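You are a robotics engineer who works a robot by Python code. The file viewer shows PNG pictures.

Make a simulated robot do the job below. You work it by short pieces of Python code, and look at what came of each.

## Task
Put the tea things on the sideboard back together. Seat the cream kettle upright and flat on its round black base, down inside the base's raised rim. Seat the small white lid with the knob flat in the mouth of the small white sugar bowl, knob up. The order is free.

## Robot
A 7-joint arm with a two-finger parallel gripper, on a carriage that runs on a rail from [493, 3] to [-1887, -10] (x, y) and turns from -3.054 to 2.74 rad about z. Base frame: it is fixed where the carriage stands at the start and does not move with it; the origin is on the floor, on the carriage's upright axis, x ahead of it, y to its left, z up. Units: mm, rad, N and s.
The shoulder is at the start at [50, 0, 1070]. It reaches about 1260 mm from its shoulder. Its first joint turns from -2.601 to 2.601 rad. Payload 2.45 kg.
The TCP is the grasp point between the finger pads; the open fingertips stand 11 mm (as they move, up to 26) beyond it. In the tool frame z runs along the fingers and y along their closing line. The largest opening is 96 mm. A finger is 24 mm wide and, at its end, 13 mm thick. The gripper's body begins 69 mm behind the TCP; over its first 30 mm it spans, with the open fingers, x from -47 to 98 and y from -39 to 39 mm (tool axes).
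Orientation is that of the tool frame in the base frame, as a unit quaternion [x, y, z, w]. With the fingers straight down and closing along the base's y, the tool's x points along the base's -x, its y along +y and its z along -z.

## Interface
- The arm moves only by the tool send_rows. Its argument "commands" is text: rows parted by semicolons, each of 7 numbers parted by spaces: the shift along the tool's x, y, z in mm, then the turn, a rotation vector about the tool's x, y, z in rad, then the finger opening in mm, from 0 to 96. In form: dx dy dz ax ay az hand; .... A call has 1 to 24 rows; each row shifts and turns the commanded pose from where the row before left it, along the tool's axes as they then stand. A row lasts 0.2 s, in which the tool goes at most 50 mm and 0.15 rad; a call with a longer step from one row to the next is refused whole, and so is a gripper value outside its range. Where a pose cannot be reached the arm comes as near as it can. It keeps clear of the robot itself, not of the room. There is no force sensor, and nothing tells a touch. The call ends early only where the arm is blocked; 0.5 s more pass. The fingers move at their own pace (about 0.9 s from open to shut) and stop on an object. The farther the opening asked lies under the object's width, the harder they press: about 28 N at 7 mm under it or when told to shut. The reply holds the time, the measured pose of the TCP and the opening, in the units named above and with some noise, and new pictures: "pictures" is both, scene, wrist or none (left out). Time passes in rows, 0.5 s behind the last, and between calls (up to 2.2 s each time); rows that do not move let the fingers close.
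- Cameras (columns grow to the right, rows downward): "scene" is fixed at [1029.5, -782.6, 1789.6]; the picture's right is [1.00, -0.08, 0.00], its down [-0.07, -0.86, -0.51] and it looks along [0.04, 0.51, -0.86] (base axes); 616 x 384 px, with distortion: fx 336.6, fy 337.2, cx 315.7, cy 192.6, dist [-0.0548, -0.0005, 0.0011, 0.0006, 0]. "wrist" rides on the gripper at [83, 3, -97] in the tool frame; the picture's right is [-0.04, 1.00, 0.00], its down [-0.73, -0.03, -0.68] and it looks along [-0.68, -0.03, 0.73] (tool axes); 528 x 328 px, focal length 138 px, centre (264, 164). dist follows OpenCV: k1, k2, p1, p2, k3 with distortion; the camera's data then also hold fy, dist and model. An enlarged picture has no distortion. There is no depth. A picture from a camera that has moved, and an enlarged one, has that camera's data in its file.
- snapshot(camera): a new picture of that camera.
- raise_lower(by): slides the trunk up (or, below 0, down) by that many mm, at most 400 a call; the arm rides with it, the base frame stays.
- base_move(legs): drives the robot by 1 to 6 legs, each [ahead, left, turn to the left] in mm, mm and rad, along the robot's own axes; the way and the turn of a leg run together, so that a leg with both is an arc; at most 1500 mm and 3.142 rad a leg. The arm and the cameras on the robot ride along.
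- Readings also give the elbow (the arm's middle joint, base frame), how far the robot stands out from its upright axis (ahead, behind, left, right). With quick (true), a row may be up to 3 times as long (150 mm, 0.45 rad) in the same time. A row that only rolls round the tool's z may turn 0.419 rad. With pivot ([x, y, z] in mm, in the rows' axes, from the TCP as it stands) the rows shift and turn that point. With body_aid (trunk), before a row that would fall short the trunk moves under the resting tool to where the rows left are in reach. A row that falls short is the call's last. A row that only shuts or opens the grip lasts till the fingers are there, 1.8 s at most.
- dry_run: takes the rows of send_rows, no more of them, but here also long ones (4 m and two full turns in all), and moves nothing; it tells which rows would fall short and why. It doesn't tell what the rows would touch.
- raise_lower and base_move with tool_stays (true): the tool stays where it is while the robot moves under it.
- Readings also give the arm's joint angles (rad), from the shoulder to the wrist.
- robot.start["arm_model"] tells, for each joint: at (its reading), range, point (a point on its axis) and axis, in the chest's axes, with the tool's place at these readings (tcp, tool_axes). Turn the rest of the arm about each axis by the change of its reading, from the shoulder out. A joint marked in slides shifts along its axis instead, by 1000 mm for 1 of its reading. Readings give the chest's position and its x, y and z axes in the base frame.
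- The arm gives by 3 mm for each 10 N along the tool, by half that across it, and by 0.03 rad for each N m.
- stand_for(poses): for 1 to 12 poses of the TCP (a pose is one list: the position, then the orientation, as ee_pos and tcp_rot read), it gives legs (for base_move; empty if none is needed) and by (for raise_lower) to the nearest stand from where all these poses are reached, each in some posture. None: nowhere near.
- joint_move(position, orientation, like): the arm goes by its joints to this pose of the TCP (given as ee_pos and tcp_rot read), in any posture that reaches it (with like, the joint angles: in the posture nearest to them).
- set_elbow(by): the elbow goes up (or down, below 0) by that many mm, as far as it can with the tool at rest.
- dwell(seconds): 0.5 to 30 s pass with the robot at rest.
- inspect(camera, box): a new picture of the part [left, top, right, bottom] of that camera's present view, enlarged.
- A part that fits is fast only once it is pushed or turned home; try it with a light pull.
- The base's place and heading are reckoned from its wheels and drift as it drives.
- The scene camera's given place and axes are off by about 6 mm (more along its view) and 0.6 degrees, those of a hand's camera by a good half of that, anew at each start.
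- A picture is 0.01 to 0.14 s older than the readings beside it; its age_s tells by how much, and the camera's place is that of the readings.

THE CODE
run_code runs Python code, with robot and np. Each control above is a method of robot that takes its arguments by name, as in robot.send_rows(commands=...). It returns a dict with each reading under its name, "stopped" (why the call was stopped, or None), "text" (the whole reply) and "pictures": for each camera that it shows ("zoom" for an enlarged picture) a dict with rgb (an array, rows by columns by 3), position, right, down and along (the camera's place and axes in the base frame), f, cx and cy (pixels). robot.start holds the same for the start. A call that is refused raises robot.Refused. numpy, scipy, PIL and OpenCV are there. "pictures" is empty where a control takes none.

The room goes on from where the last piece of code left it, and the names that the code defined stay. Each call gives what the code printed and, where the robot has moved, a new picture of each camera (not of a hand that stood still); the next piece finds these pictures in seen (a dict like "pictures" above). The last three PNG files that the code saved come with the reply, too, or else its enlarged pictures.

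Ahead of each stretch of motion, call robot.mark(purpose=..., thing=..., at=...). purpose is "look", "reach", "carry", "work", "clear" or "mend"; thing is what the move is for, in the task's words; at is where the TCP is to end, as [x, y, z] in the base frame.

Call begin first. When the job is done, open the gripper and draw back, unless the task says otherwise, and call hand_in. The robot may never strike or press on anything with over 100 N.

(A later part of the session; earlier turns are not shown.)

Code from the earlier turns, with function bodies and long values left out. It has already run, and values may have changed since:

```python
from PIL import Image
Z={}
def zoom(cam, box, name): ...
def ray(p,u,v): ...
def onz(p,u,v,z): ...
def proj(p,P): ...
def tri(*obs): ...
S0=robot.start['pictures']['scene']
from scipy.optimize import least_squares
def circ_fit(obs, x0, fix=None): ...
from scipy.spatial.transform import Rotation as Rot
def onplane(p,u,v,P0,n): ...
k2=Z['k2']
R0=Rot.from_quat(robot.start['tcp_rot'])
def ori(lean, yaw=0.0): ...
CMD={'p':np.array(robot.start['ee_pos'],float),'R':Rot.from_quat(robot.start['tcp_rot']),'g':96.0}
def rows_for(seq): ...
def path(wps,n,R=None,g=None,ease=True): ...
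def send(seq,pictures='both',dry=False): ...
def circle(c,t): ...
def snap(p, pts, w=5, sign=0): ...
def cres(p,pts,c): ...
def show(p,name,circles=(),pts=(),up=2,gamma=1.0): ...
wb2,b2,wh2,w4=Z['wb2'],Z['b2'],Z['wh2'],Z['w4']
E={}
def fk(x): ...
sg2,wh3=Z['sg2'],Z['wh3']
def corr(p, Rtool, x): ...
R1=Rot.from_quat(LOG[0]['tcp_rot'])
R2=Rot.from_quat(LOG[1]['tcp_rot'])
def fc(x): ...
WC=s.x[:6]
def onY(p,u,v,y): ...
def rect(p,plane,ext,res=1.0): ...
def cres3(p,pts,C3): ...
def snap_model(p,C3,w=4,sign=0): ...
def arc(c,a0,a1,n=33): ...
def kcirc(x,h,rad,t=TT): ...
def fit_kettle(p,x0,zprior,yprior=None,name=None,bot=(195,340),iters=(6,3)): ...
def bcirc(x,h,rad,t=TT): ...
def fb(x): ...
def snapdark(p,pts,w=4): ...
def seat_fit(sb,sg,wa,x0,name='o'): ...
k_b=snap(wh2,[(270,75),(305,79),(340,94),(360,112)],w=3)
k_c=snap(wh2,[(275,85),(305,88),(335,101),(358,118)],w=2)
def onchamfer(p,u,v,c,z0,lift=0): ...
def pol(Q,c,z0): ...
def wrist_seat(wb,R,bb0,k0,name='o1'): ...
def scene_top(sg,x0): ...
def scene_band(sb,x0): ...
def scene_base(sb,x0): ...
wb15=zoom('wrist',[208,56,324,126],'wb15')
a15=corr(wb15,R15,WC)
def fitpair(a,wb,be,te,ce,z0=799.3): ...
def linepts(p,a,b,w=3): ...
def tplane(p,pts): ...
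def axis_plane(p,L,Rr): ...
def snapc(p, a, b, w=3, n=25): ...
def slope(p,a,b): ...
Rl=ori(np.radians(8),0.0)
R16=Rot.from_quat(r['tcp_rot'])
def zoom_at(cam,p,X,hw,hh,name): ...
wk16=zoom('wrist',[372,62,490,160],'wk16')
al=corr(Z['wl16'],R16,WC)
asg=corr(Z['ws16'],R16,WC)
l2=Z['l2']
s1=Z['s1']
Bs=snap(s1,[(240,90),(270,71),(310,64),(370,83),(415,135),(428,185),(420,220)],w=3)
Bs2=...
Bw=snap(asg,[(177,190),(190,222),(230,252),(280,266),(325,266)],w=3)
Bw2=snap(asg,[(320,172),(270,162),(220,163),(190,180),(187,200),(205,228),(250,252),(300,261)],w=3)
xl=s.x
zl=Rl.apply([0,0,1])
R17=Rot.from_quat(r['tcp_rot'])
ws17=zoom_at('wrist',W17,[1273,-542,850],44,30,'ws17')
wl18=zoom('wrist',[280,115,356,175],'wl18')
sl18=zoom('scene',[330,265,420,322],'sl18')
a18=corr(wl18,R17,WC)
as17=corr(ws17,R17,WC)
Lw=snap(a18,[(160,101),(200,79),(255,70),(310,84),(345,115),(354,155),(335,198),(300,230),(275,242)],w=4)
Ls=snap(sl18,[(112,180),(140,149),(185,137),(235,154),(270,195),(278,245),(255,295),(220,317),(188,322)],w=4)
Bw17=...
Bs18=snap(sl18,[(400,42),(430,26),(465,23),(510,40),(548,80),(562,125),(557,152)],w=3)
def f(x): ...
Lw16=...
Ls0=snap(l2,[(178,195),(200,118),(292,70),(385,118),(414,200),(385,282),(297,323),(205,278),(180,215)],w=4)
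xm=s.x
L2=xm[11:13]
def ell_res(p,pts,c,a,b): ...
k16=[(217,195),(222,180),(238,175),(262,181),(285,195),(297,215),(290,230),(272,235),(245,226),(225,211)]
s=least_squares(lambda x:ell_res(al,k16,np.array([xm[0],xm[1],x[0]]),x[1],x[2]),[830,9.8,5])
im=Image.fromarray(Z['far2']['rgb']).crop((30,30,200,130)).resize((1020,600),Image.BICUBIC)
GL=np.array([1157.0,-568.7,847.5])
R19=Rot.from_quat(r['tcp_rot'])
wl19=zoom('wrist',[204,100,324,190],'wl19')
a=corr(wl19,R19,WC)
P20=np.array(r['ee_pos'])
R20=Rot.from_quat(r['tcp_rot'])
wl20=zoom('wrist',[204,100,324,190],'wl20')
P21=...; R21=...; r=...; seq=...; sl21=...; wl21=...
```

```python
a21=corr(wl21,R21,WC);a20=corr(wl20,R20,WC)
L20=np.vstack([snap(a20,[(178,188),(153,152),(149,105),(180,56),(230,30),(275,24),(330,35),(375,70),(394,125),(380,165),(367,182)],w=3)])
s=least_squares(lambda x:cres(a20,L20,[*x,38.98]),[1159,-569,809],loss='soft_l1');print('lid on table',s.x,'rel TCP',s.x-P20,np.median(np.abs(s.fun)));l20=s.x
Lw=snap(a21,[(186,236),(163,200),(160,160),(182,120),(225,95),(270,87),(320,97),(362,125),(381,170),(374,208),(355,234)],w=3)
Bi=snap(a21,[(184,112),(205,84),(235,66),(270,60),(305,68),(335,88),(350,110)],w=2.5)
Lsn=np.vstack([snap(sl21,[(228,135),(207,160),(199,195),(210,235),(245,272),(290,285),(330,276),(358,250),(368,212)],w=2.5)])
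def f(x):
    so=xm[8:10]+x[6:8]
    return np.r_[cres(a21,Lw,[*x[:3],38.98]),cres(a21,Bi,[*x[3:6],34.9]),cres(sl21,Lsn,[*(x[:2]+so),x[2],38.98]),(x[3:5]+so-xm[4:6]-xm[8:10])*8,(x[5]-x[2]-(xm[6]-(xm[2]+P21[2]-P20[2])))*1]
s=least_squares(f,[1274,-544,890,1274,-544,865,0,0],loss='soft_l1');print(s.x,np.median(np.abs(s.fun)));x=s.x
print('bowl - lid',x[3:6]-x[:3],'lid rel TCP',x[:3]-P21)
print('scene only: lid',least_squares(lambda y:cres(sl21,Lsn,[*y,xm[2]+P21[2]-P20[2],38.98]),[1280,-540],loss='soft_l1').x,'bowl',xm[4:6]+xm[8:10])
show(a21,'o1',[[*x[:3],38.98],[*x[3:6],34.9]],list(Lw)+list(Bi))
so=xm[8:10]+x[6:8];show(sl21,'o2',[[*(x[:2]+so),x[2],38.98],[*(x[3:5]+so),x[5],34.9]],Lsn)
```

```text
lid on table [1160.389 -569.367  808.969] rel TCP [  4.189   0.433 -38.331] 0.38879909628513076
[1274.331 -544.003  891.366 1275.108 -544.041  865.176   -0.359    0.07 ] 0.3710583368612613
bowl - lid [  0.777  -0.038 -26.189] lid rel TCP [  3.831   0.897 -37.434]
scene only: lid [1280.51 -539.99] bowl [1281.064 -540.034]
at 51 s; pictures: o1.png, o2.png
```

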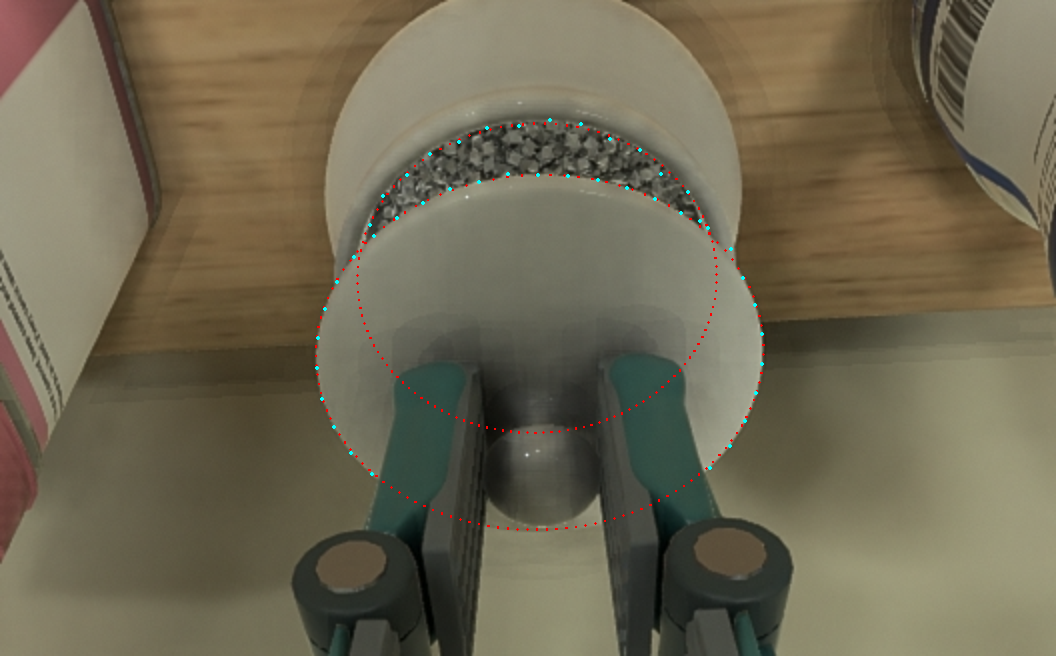

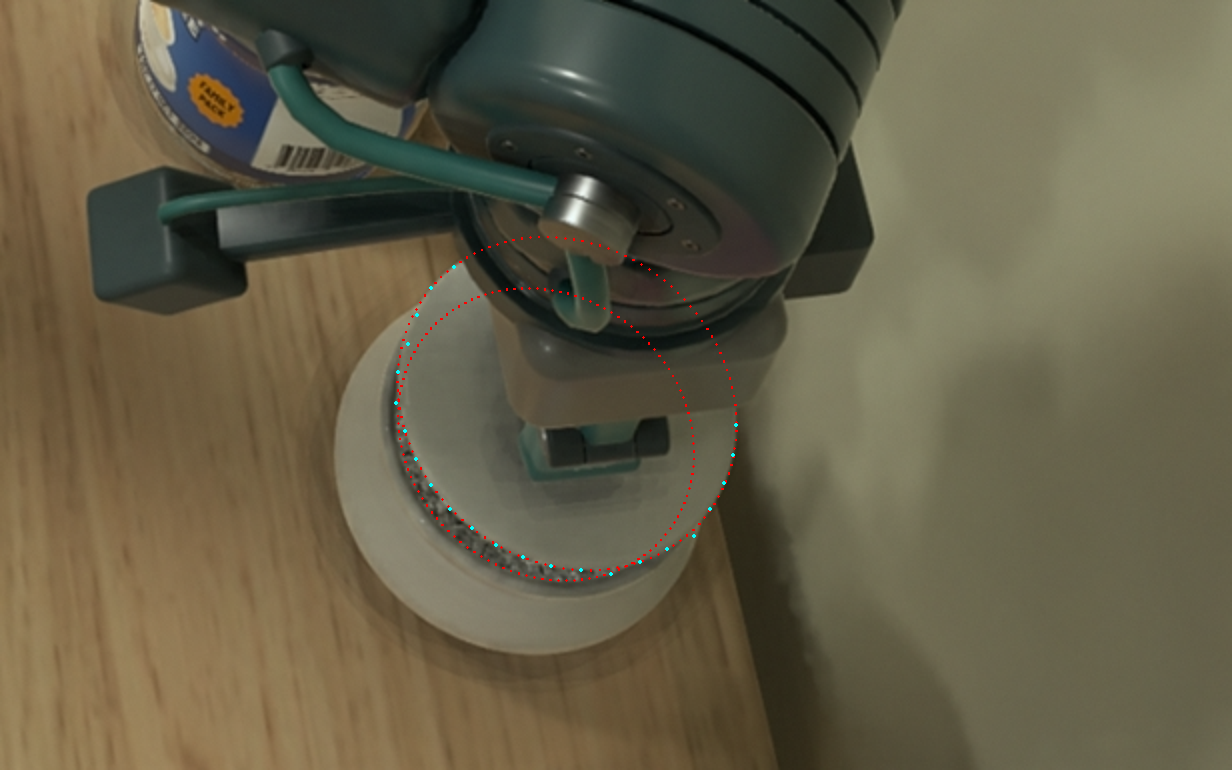

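```python
SL=np.array([1271.7,-543.3,904.8])
p0=CMD['p'].copy()
seq=[(p0+(SL-p0)*u,Rl,8.) for u in(.15,.38,.6,.78,.92,1)]
r=send(seq)
W22=r['pictures']['wrist'];S22=r['pictures']['scene'];P22=np.array(r['ee_pos']);R22=Rot.from_quat(r['tcp_rot'])
wl22=zoom('wrist',[204,80,324,180],'wl22');show(wl22,'wl22',gamma=.9)
sl22=zoom('scene',[360,245,450,310],'sl22');show(sl22,'sl22',gamma=.8)
a22=corr(wl22,R22,WC);Lw22=snap(a22,Lw[::2]-.5,w=4)
s=least_squares(lambda x:cres(a22,Lw22,[*x,38.98]),[1275,-544,869],loss='soft_l1');print('lid',s.x,'rel TCP',s.x-P22,np.median(np.abs(s.fun)))
```

```text
stopped None t 52.3 pos [1271.4, -544.7, 906.0] err [-0.3 -1.4  1.2] rot err [ 0.004  0.002 -0.002] open 19.9 joints [0.583, 1.621, 0.267, 0.267, 0.079, -1.508, -0.581]
wl22 (328, 528, 3) {'position': array([1176. , -540.6,  990. ]), 'right': array([0.042, 0.999, 0.009]), 'down': array([ 0.633, -0.033,  0.773]), 'along': array([ 0.773, -0.027, -0.634]), 'f': 453.2, 'cx': 264.0, 'cy': 275.5, 'age_s': 0.027}
sl22 (385, 616, 3) {'position': array([1029.5, -782.6, 1789.6]), 'right': array([ 0.997, -0.076,  0.   ]), 'down': array([-0.066, -0.858, -0.51 ]), 'along': array([ 0.039,  0.509, -0.86 ]), 'f': 1950.4, 'cx': -215.3, 'cy': -303.8, 'age_s': 0.075}
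lid [1274.048 -544.928  867.681] rel TCP [  2.648  -0.228 -38.319] 1.460495234373452
at 52 s; pictures: scene, wrist, wl22.png, sl22.png
```

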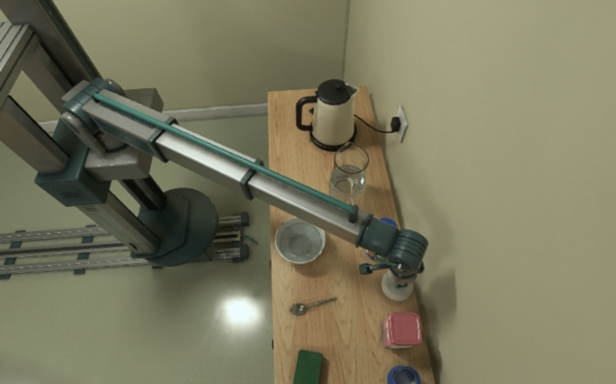

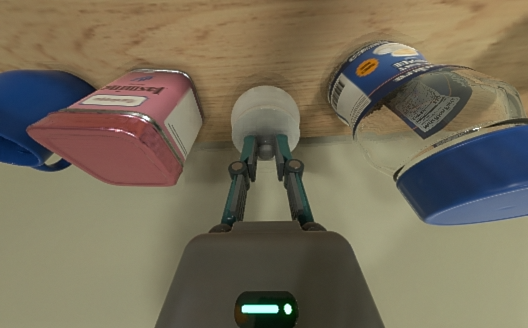

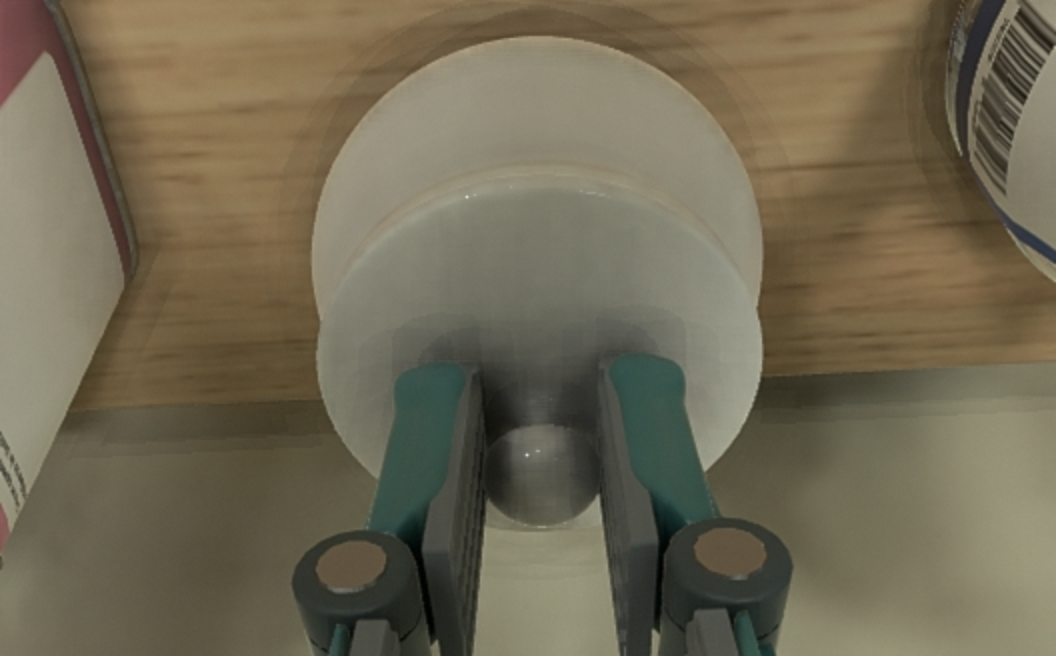

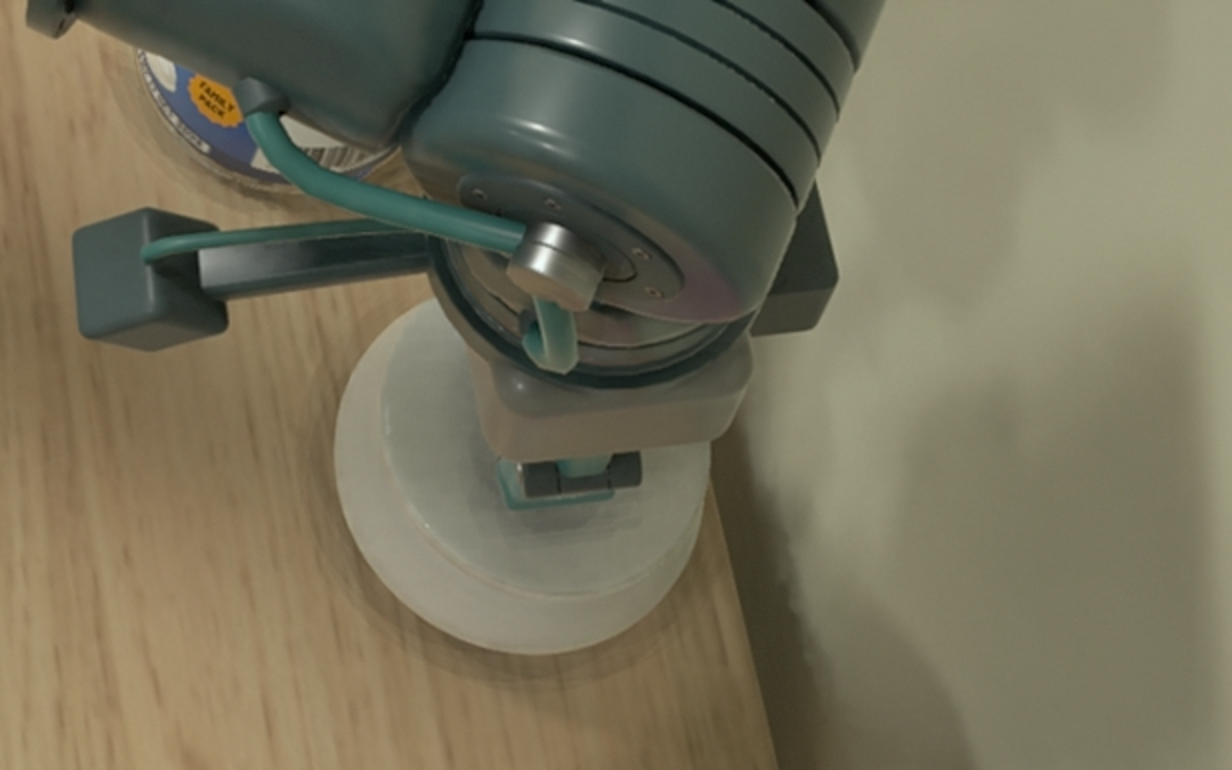

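```python
END=np.array([1130,-540,1030.])
robot.mark(purpose='clear',thing='small white lid',at=END.tolist())
seq=[(SL,Rl,42.)]
CMDp=CMD['p'].copy()
mv=path([SL-50*zl,[1225,-542,1005],END],9,g=42)
mv=[(p,R,42. if i<3 else 90.) for i,(p,R,g) in enumerate(mv)]
r=send(seq+mv)
W23=r['pictures']['wrist'];S23=r['pictures']['scene'];P23=np.array(r['ee_pos']);R23=Rot.from_quat(r['tcp_rot'])
wl23=zoom_at('wrist',W23,[1275,-544,862],44,30,'wl23');show(wl23,'wl23',gamma=.9)
sl23=zoom('scene',[370,260,425,310],'sl23');show(sl23,'sl23',gamma=.9)
sb23=zoom('scene',[298,105,378,160],'sb23');sg23=zoom('scene',[275,70,385,160],'sg23');show(sg23,'sg23',gamma=.6)
print('scene: base',scene_base(sb23,[1160,64]),'band',scene_band(sb23,[1158,61]),'top',scene_top(sg23,[1157,57]))
```

```text
stopped None t 55.2 pos [1128.0, -541.9, 1030.6] err [-2.  -1.9  0.6] rot err [ 0.004  0.002 -0.002] open 89.6 joints [0.668, 1.768, 0.216, 0.216, 0.089, -1.66, -0.653]
wl23 (328, 528, 3) {'position': array([1033.8, -536.8, 1115.8]), 'right': array([0.045, 0.999, 0.009]), 'down': array([ 0.631, -0.035,  0.774]), 'along': array([ 0.774, -0.029, -0.632]), 'f': 755.3, 'cx': 264.0, 'cy': 262.4, 'age_s': 0.033}
sl23 (385, 616, 3) {'position': array([1029.5, -782.6, 1789.6]), 'right': array([ 0.997, -0.076,  0.   ]), 'down': array([-0.066, -0.858, -0.51 ]), 'along': array([ 0.039,  0.509, -0.86 ]), 'f': 2538.4, 'cx': -314.3, 'cy': -508.6, 'age_s': 0.115}
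sb23 (385, 616, 3) {'position': array([1029.5, -782.6, 1789.6]), 'right': array([ 0.997, -0.076,  0.   ]), 'down': array([-0.066, -0.858, -0.51 ]), 'along': array([ 0.039,  0.509, -0.86 ]), 'f': 2339.3, 'cx': 152.2, 'cy': 611.4, 'age_s': 0.115}
sg23 (385, 616, 3) {'position': array([1029.5, -782.6, 1789.6]), 'right': array([ 0.997, -0.076,  0.   ]), 'down': array([-0.066, -0.858, -0.51 ]), 'along': array([ 0.039,  0.509, -0.86 ]), 'f': 1421.7, 'cx': 246.9, 'cy': 522.5, 'age_s': 0.115}
scene: base [1160.222   63.271] band [1158.091   61.322] top [1157.535   56.721]
at 55 s; pictures: scene, wrist, sl23.png, sb23.png, sg23.png
```

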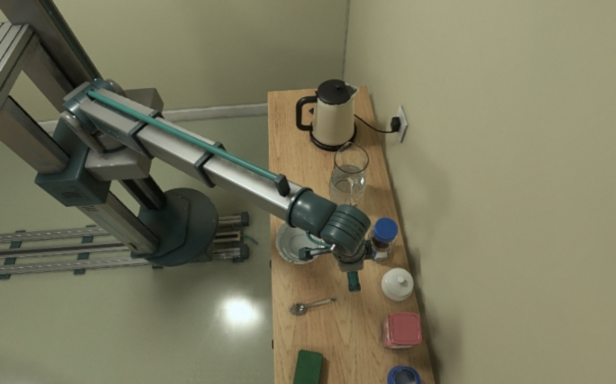

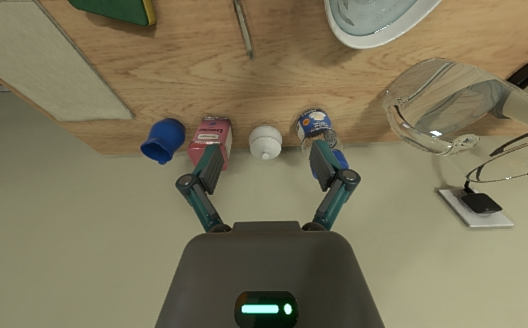

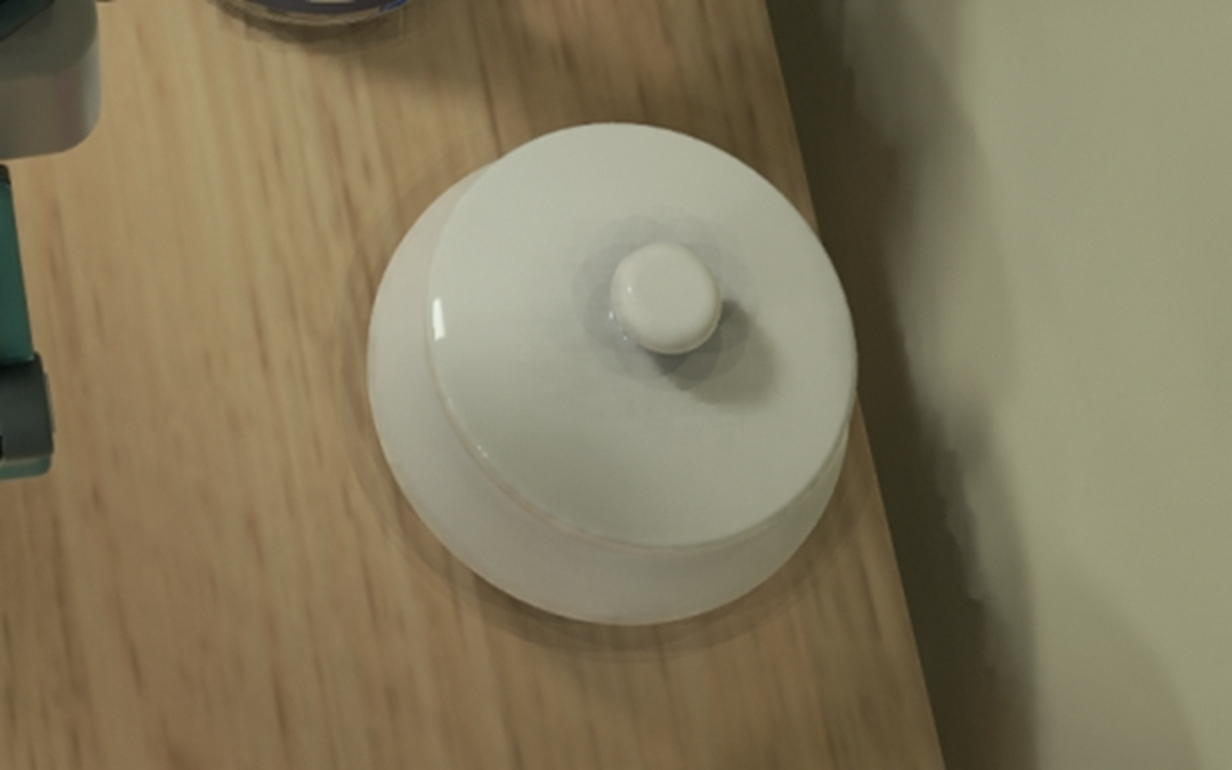

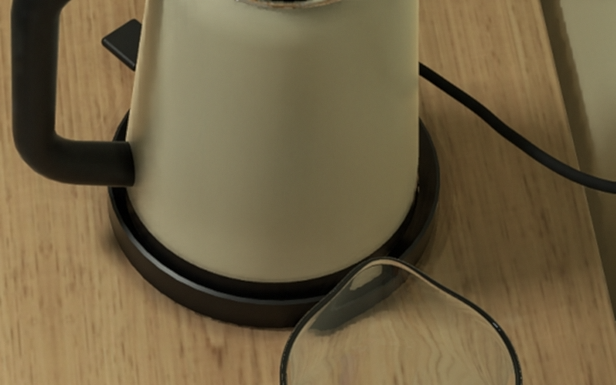

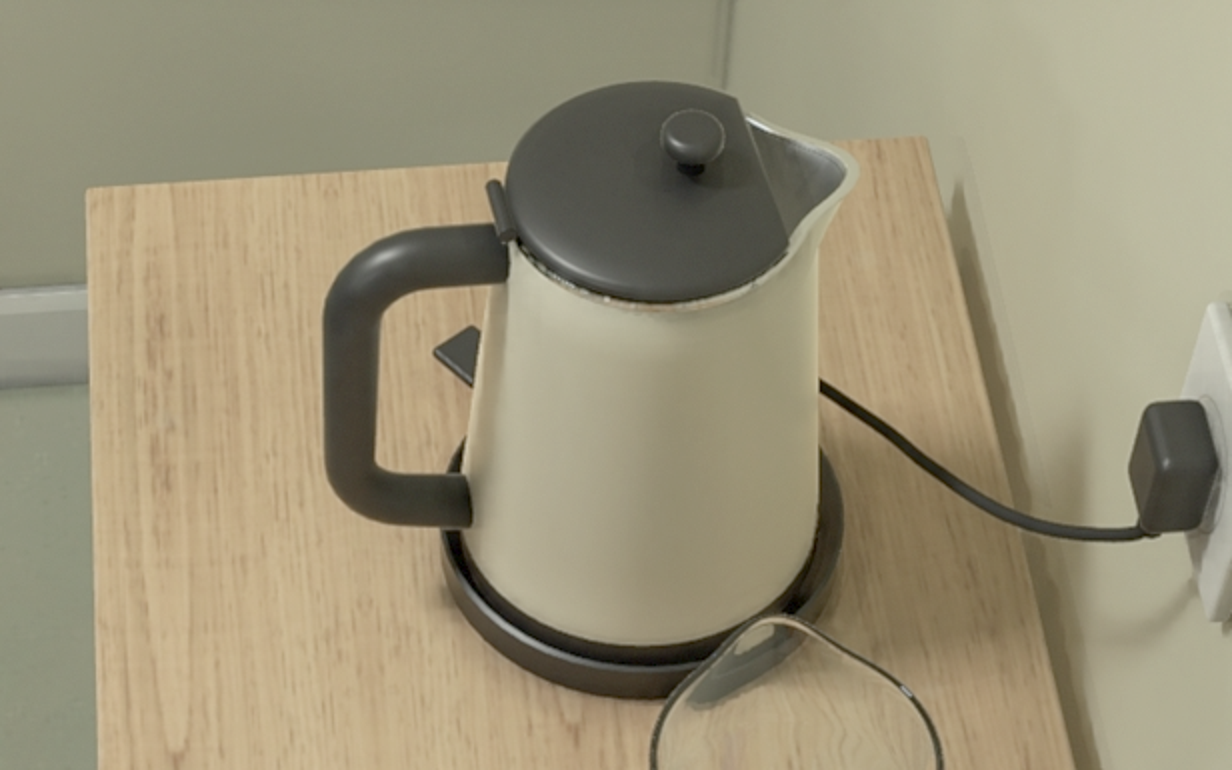

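```python
# lid
a23=corr(wl23,R23,WC)
Ls=snap(sl23,[(250,80),(280,66),(310,61),(365,77),(410,122),(428,178),(424,208)],w=3)
print('lid (scene) at z 868',least_squares(lambda y:cres(sl23,Ls,[*y,868,38.98]),[1280,-540],loss='soft_l1').x,'mouth',xm[4:6]+xm[8:10])
print('knob (scene) at z 891',onz(sl23,333,149,891))
# kettle: band circle height in the seat (two wrist views), against the same when flat on the sideboard
ak=corr(wk16,R16,WC)
c16=snap(ak,[(130,240),(160,196),(215,146),(275,108),(330,86),(365,81)],w=3)
b16=snap(ak,[(95,230),(112,187),(160,134),(230,85),(300,54),(360,45),(395,50)],w=3)
t16=snap(ak,[(110,240),(128,202),(175,153),(240,106),(310,73),(370,58)],w=2)
c15=np.vstack([snap(wb15,q,w=3) for q in [[(38,208),(66,168),(112,134),(172,117)],[(303,133),(340,158),(375,195)]]])
b15e=np.vstack([snap(wb15,q,w=3) for q in [[(32,155),(56,112),(105,67),(172,42)],[(292,47),(340,68),(390,112)]]])
t15=np.vstack([snap(wb15,q,w=2.5) for q in [[(15,225),(16,252),(21,275)],[(433,235),(427,280),(413,310)]]])
def f(x):
    b=x[:3];o=np.r_[x[3:5],x[9]];k=b+x[5:8]
    return np.r_[cres(a15,b15e,[*b,89.7]),cres(a15,t15,[*b[:2],b[2]+21.7,90.6]),cres(a15,c15,[*k,x[8]]),cres(ak,b16,[*(b+o),89.7]),cres(ak,t16,[*(b+o+[0,0,21.7]),90.6]),cres(ak,c16,[*(k+o),x[8]]),x[9]]
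s=least_squares(f,[1156,55,799,0,0,-1,-6,30,78.6,0],loss='soft_l1');print('seated: offset, band height, radius',s.x[5:9],np.median(np.abs(s.fun)))
a1_=corr(wh2,R1,WC);a2_=corr(wh3,R2,WC);a0_=corr(w4,R0,WC)
kb2=np.vstack([snap(wh3,[(202,145),(222,120),(248,109)],w=2),snap(wh3,[(286,108),(312,119),(330,137)],w=2)]);kc2=np.vstack([snap(wh3,[(203,148),(224,127),(248,117)],w=2),snap(wh3,[(287,116),(310,125),(329,141)],w=2)])
for rr in(s.x[8],):
    q=least_squares(lambda x:np.r_[cres(a1_,k_b,[x[0],x[1],798,rr+x[3]]),cres(a1_,k_c,[x[0],x[1],798+x[2],rr]),cres(a2_,kb2,[x[4],x[5],798,rr+x[3]]),cres(a2_,kc2,[x[4],x[5],798+x[2],rr]),cres(k2,E['kb_s'],[x[6],x[7],798,rr+x[3]]),cres(k2,snap(k2,[(243,330),(282,360),(330,370),(380,361),(418,334)],w=3),[x[6],x[7],798+x[2],rr])],[1025,-143,12,0,1025,-143,1026,-138],loss='soft_l1');print('flat: band height, foot radius excess',q.x[2:4],np.median(np.abs(q.fun)))
show(ak,'o1',[],list(c16)+list(b16)+list(t16),gamma=.6)
show(wl23,'o2',gamma=.9)
im=Image.new('RGB',(1000,1280))
for i,S in enumerate((S0,S23)): im.paste(Image.fromarray(S['rgb']).crop((230,64,480,384)).resize((500,640),Image.BICUBIC),(500*i,0))
im.crop((0,0,1000,640)).save('o3.png')
```

```text
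lid (scene) at z 868 [1280.111 -540.238] mouth [1281.064 -540.034]
knob (scene) at z 891 [1279.684 -540.631  891.   ]
seated: offset, band height, radius [-1.919 -6.077 31.843 78.609] 0.5099214573420534
flat: band height, foot radius excess [16.364 -1.712] 0.19913680830998423
at 55 s; pictures: o1.png, o2.png, o3.png
```

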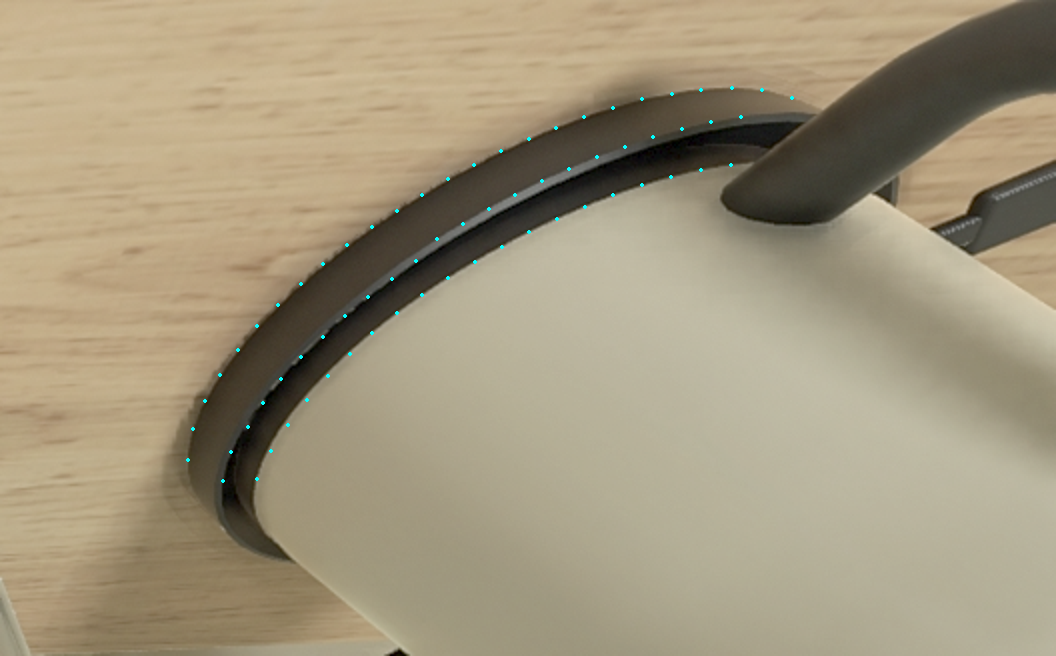

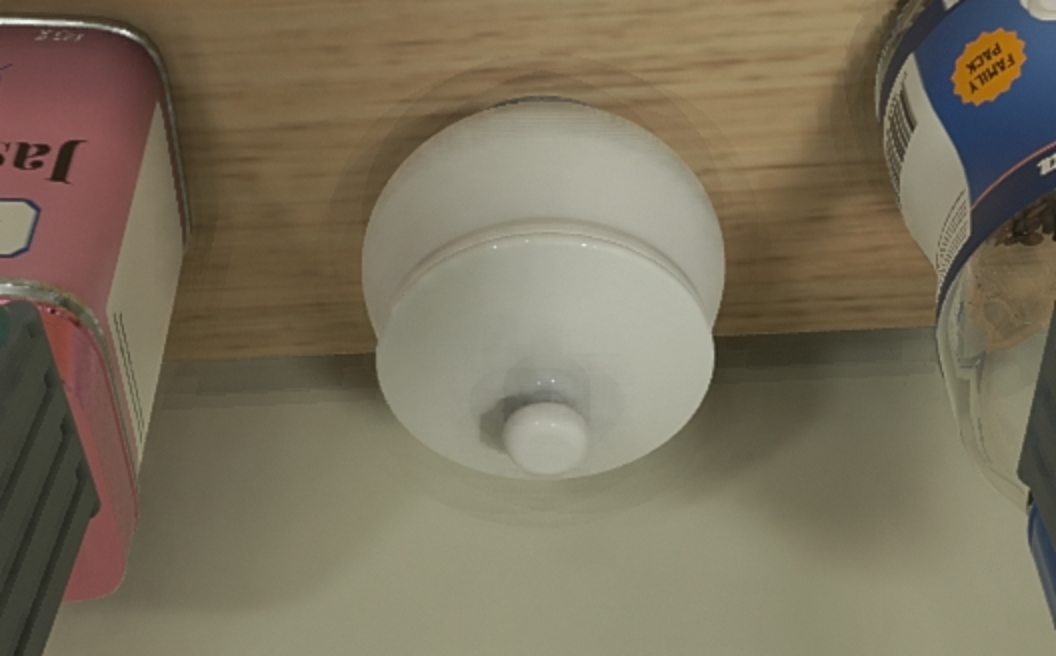

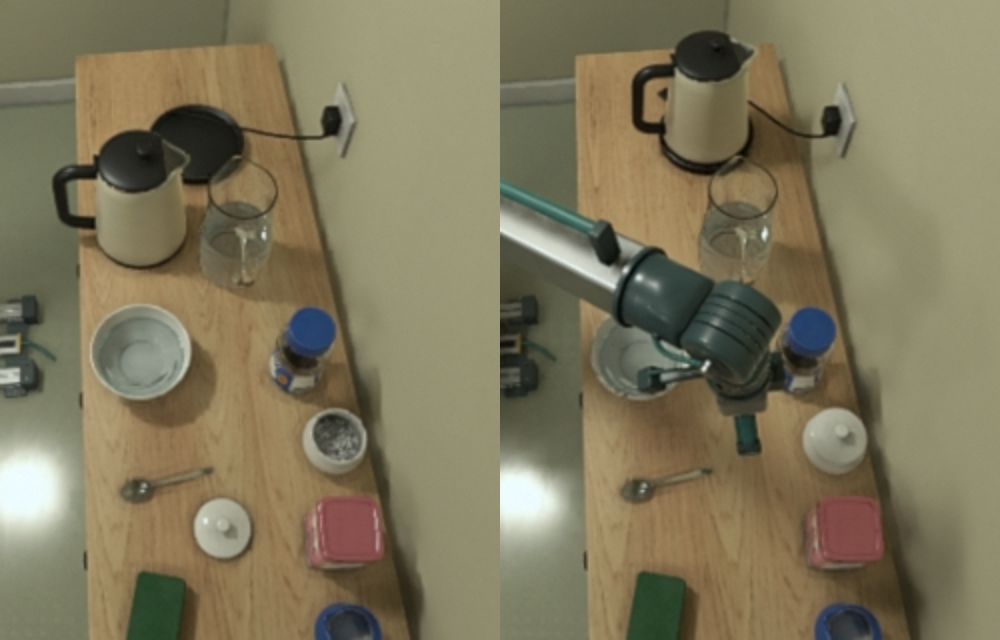

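Request:
hand_in()

```text
Handed in.
```

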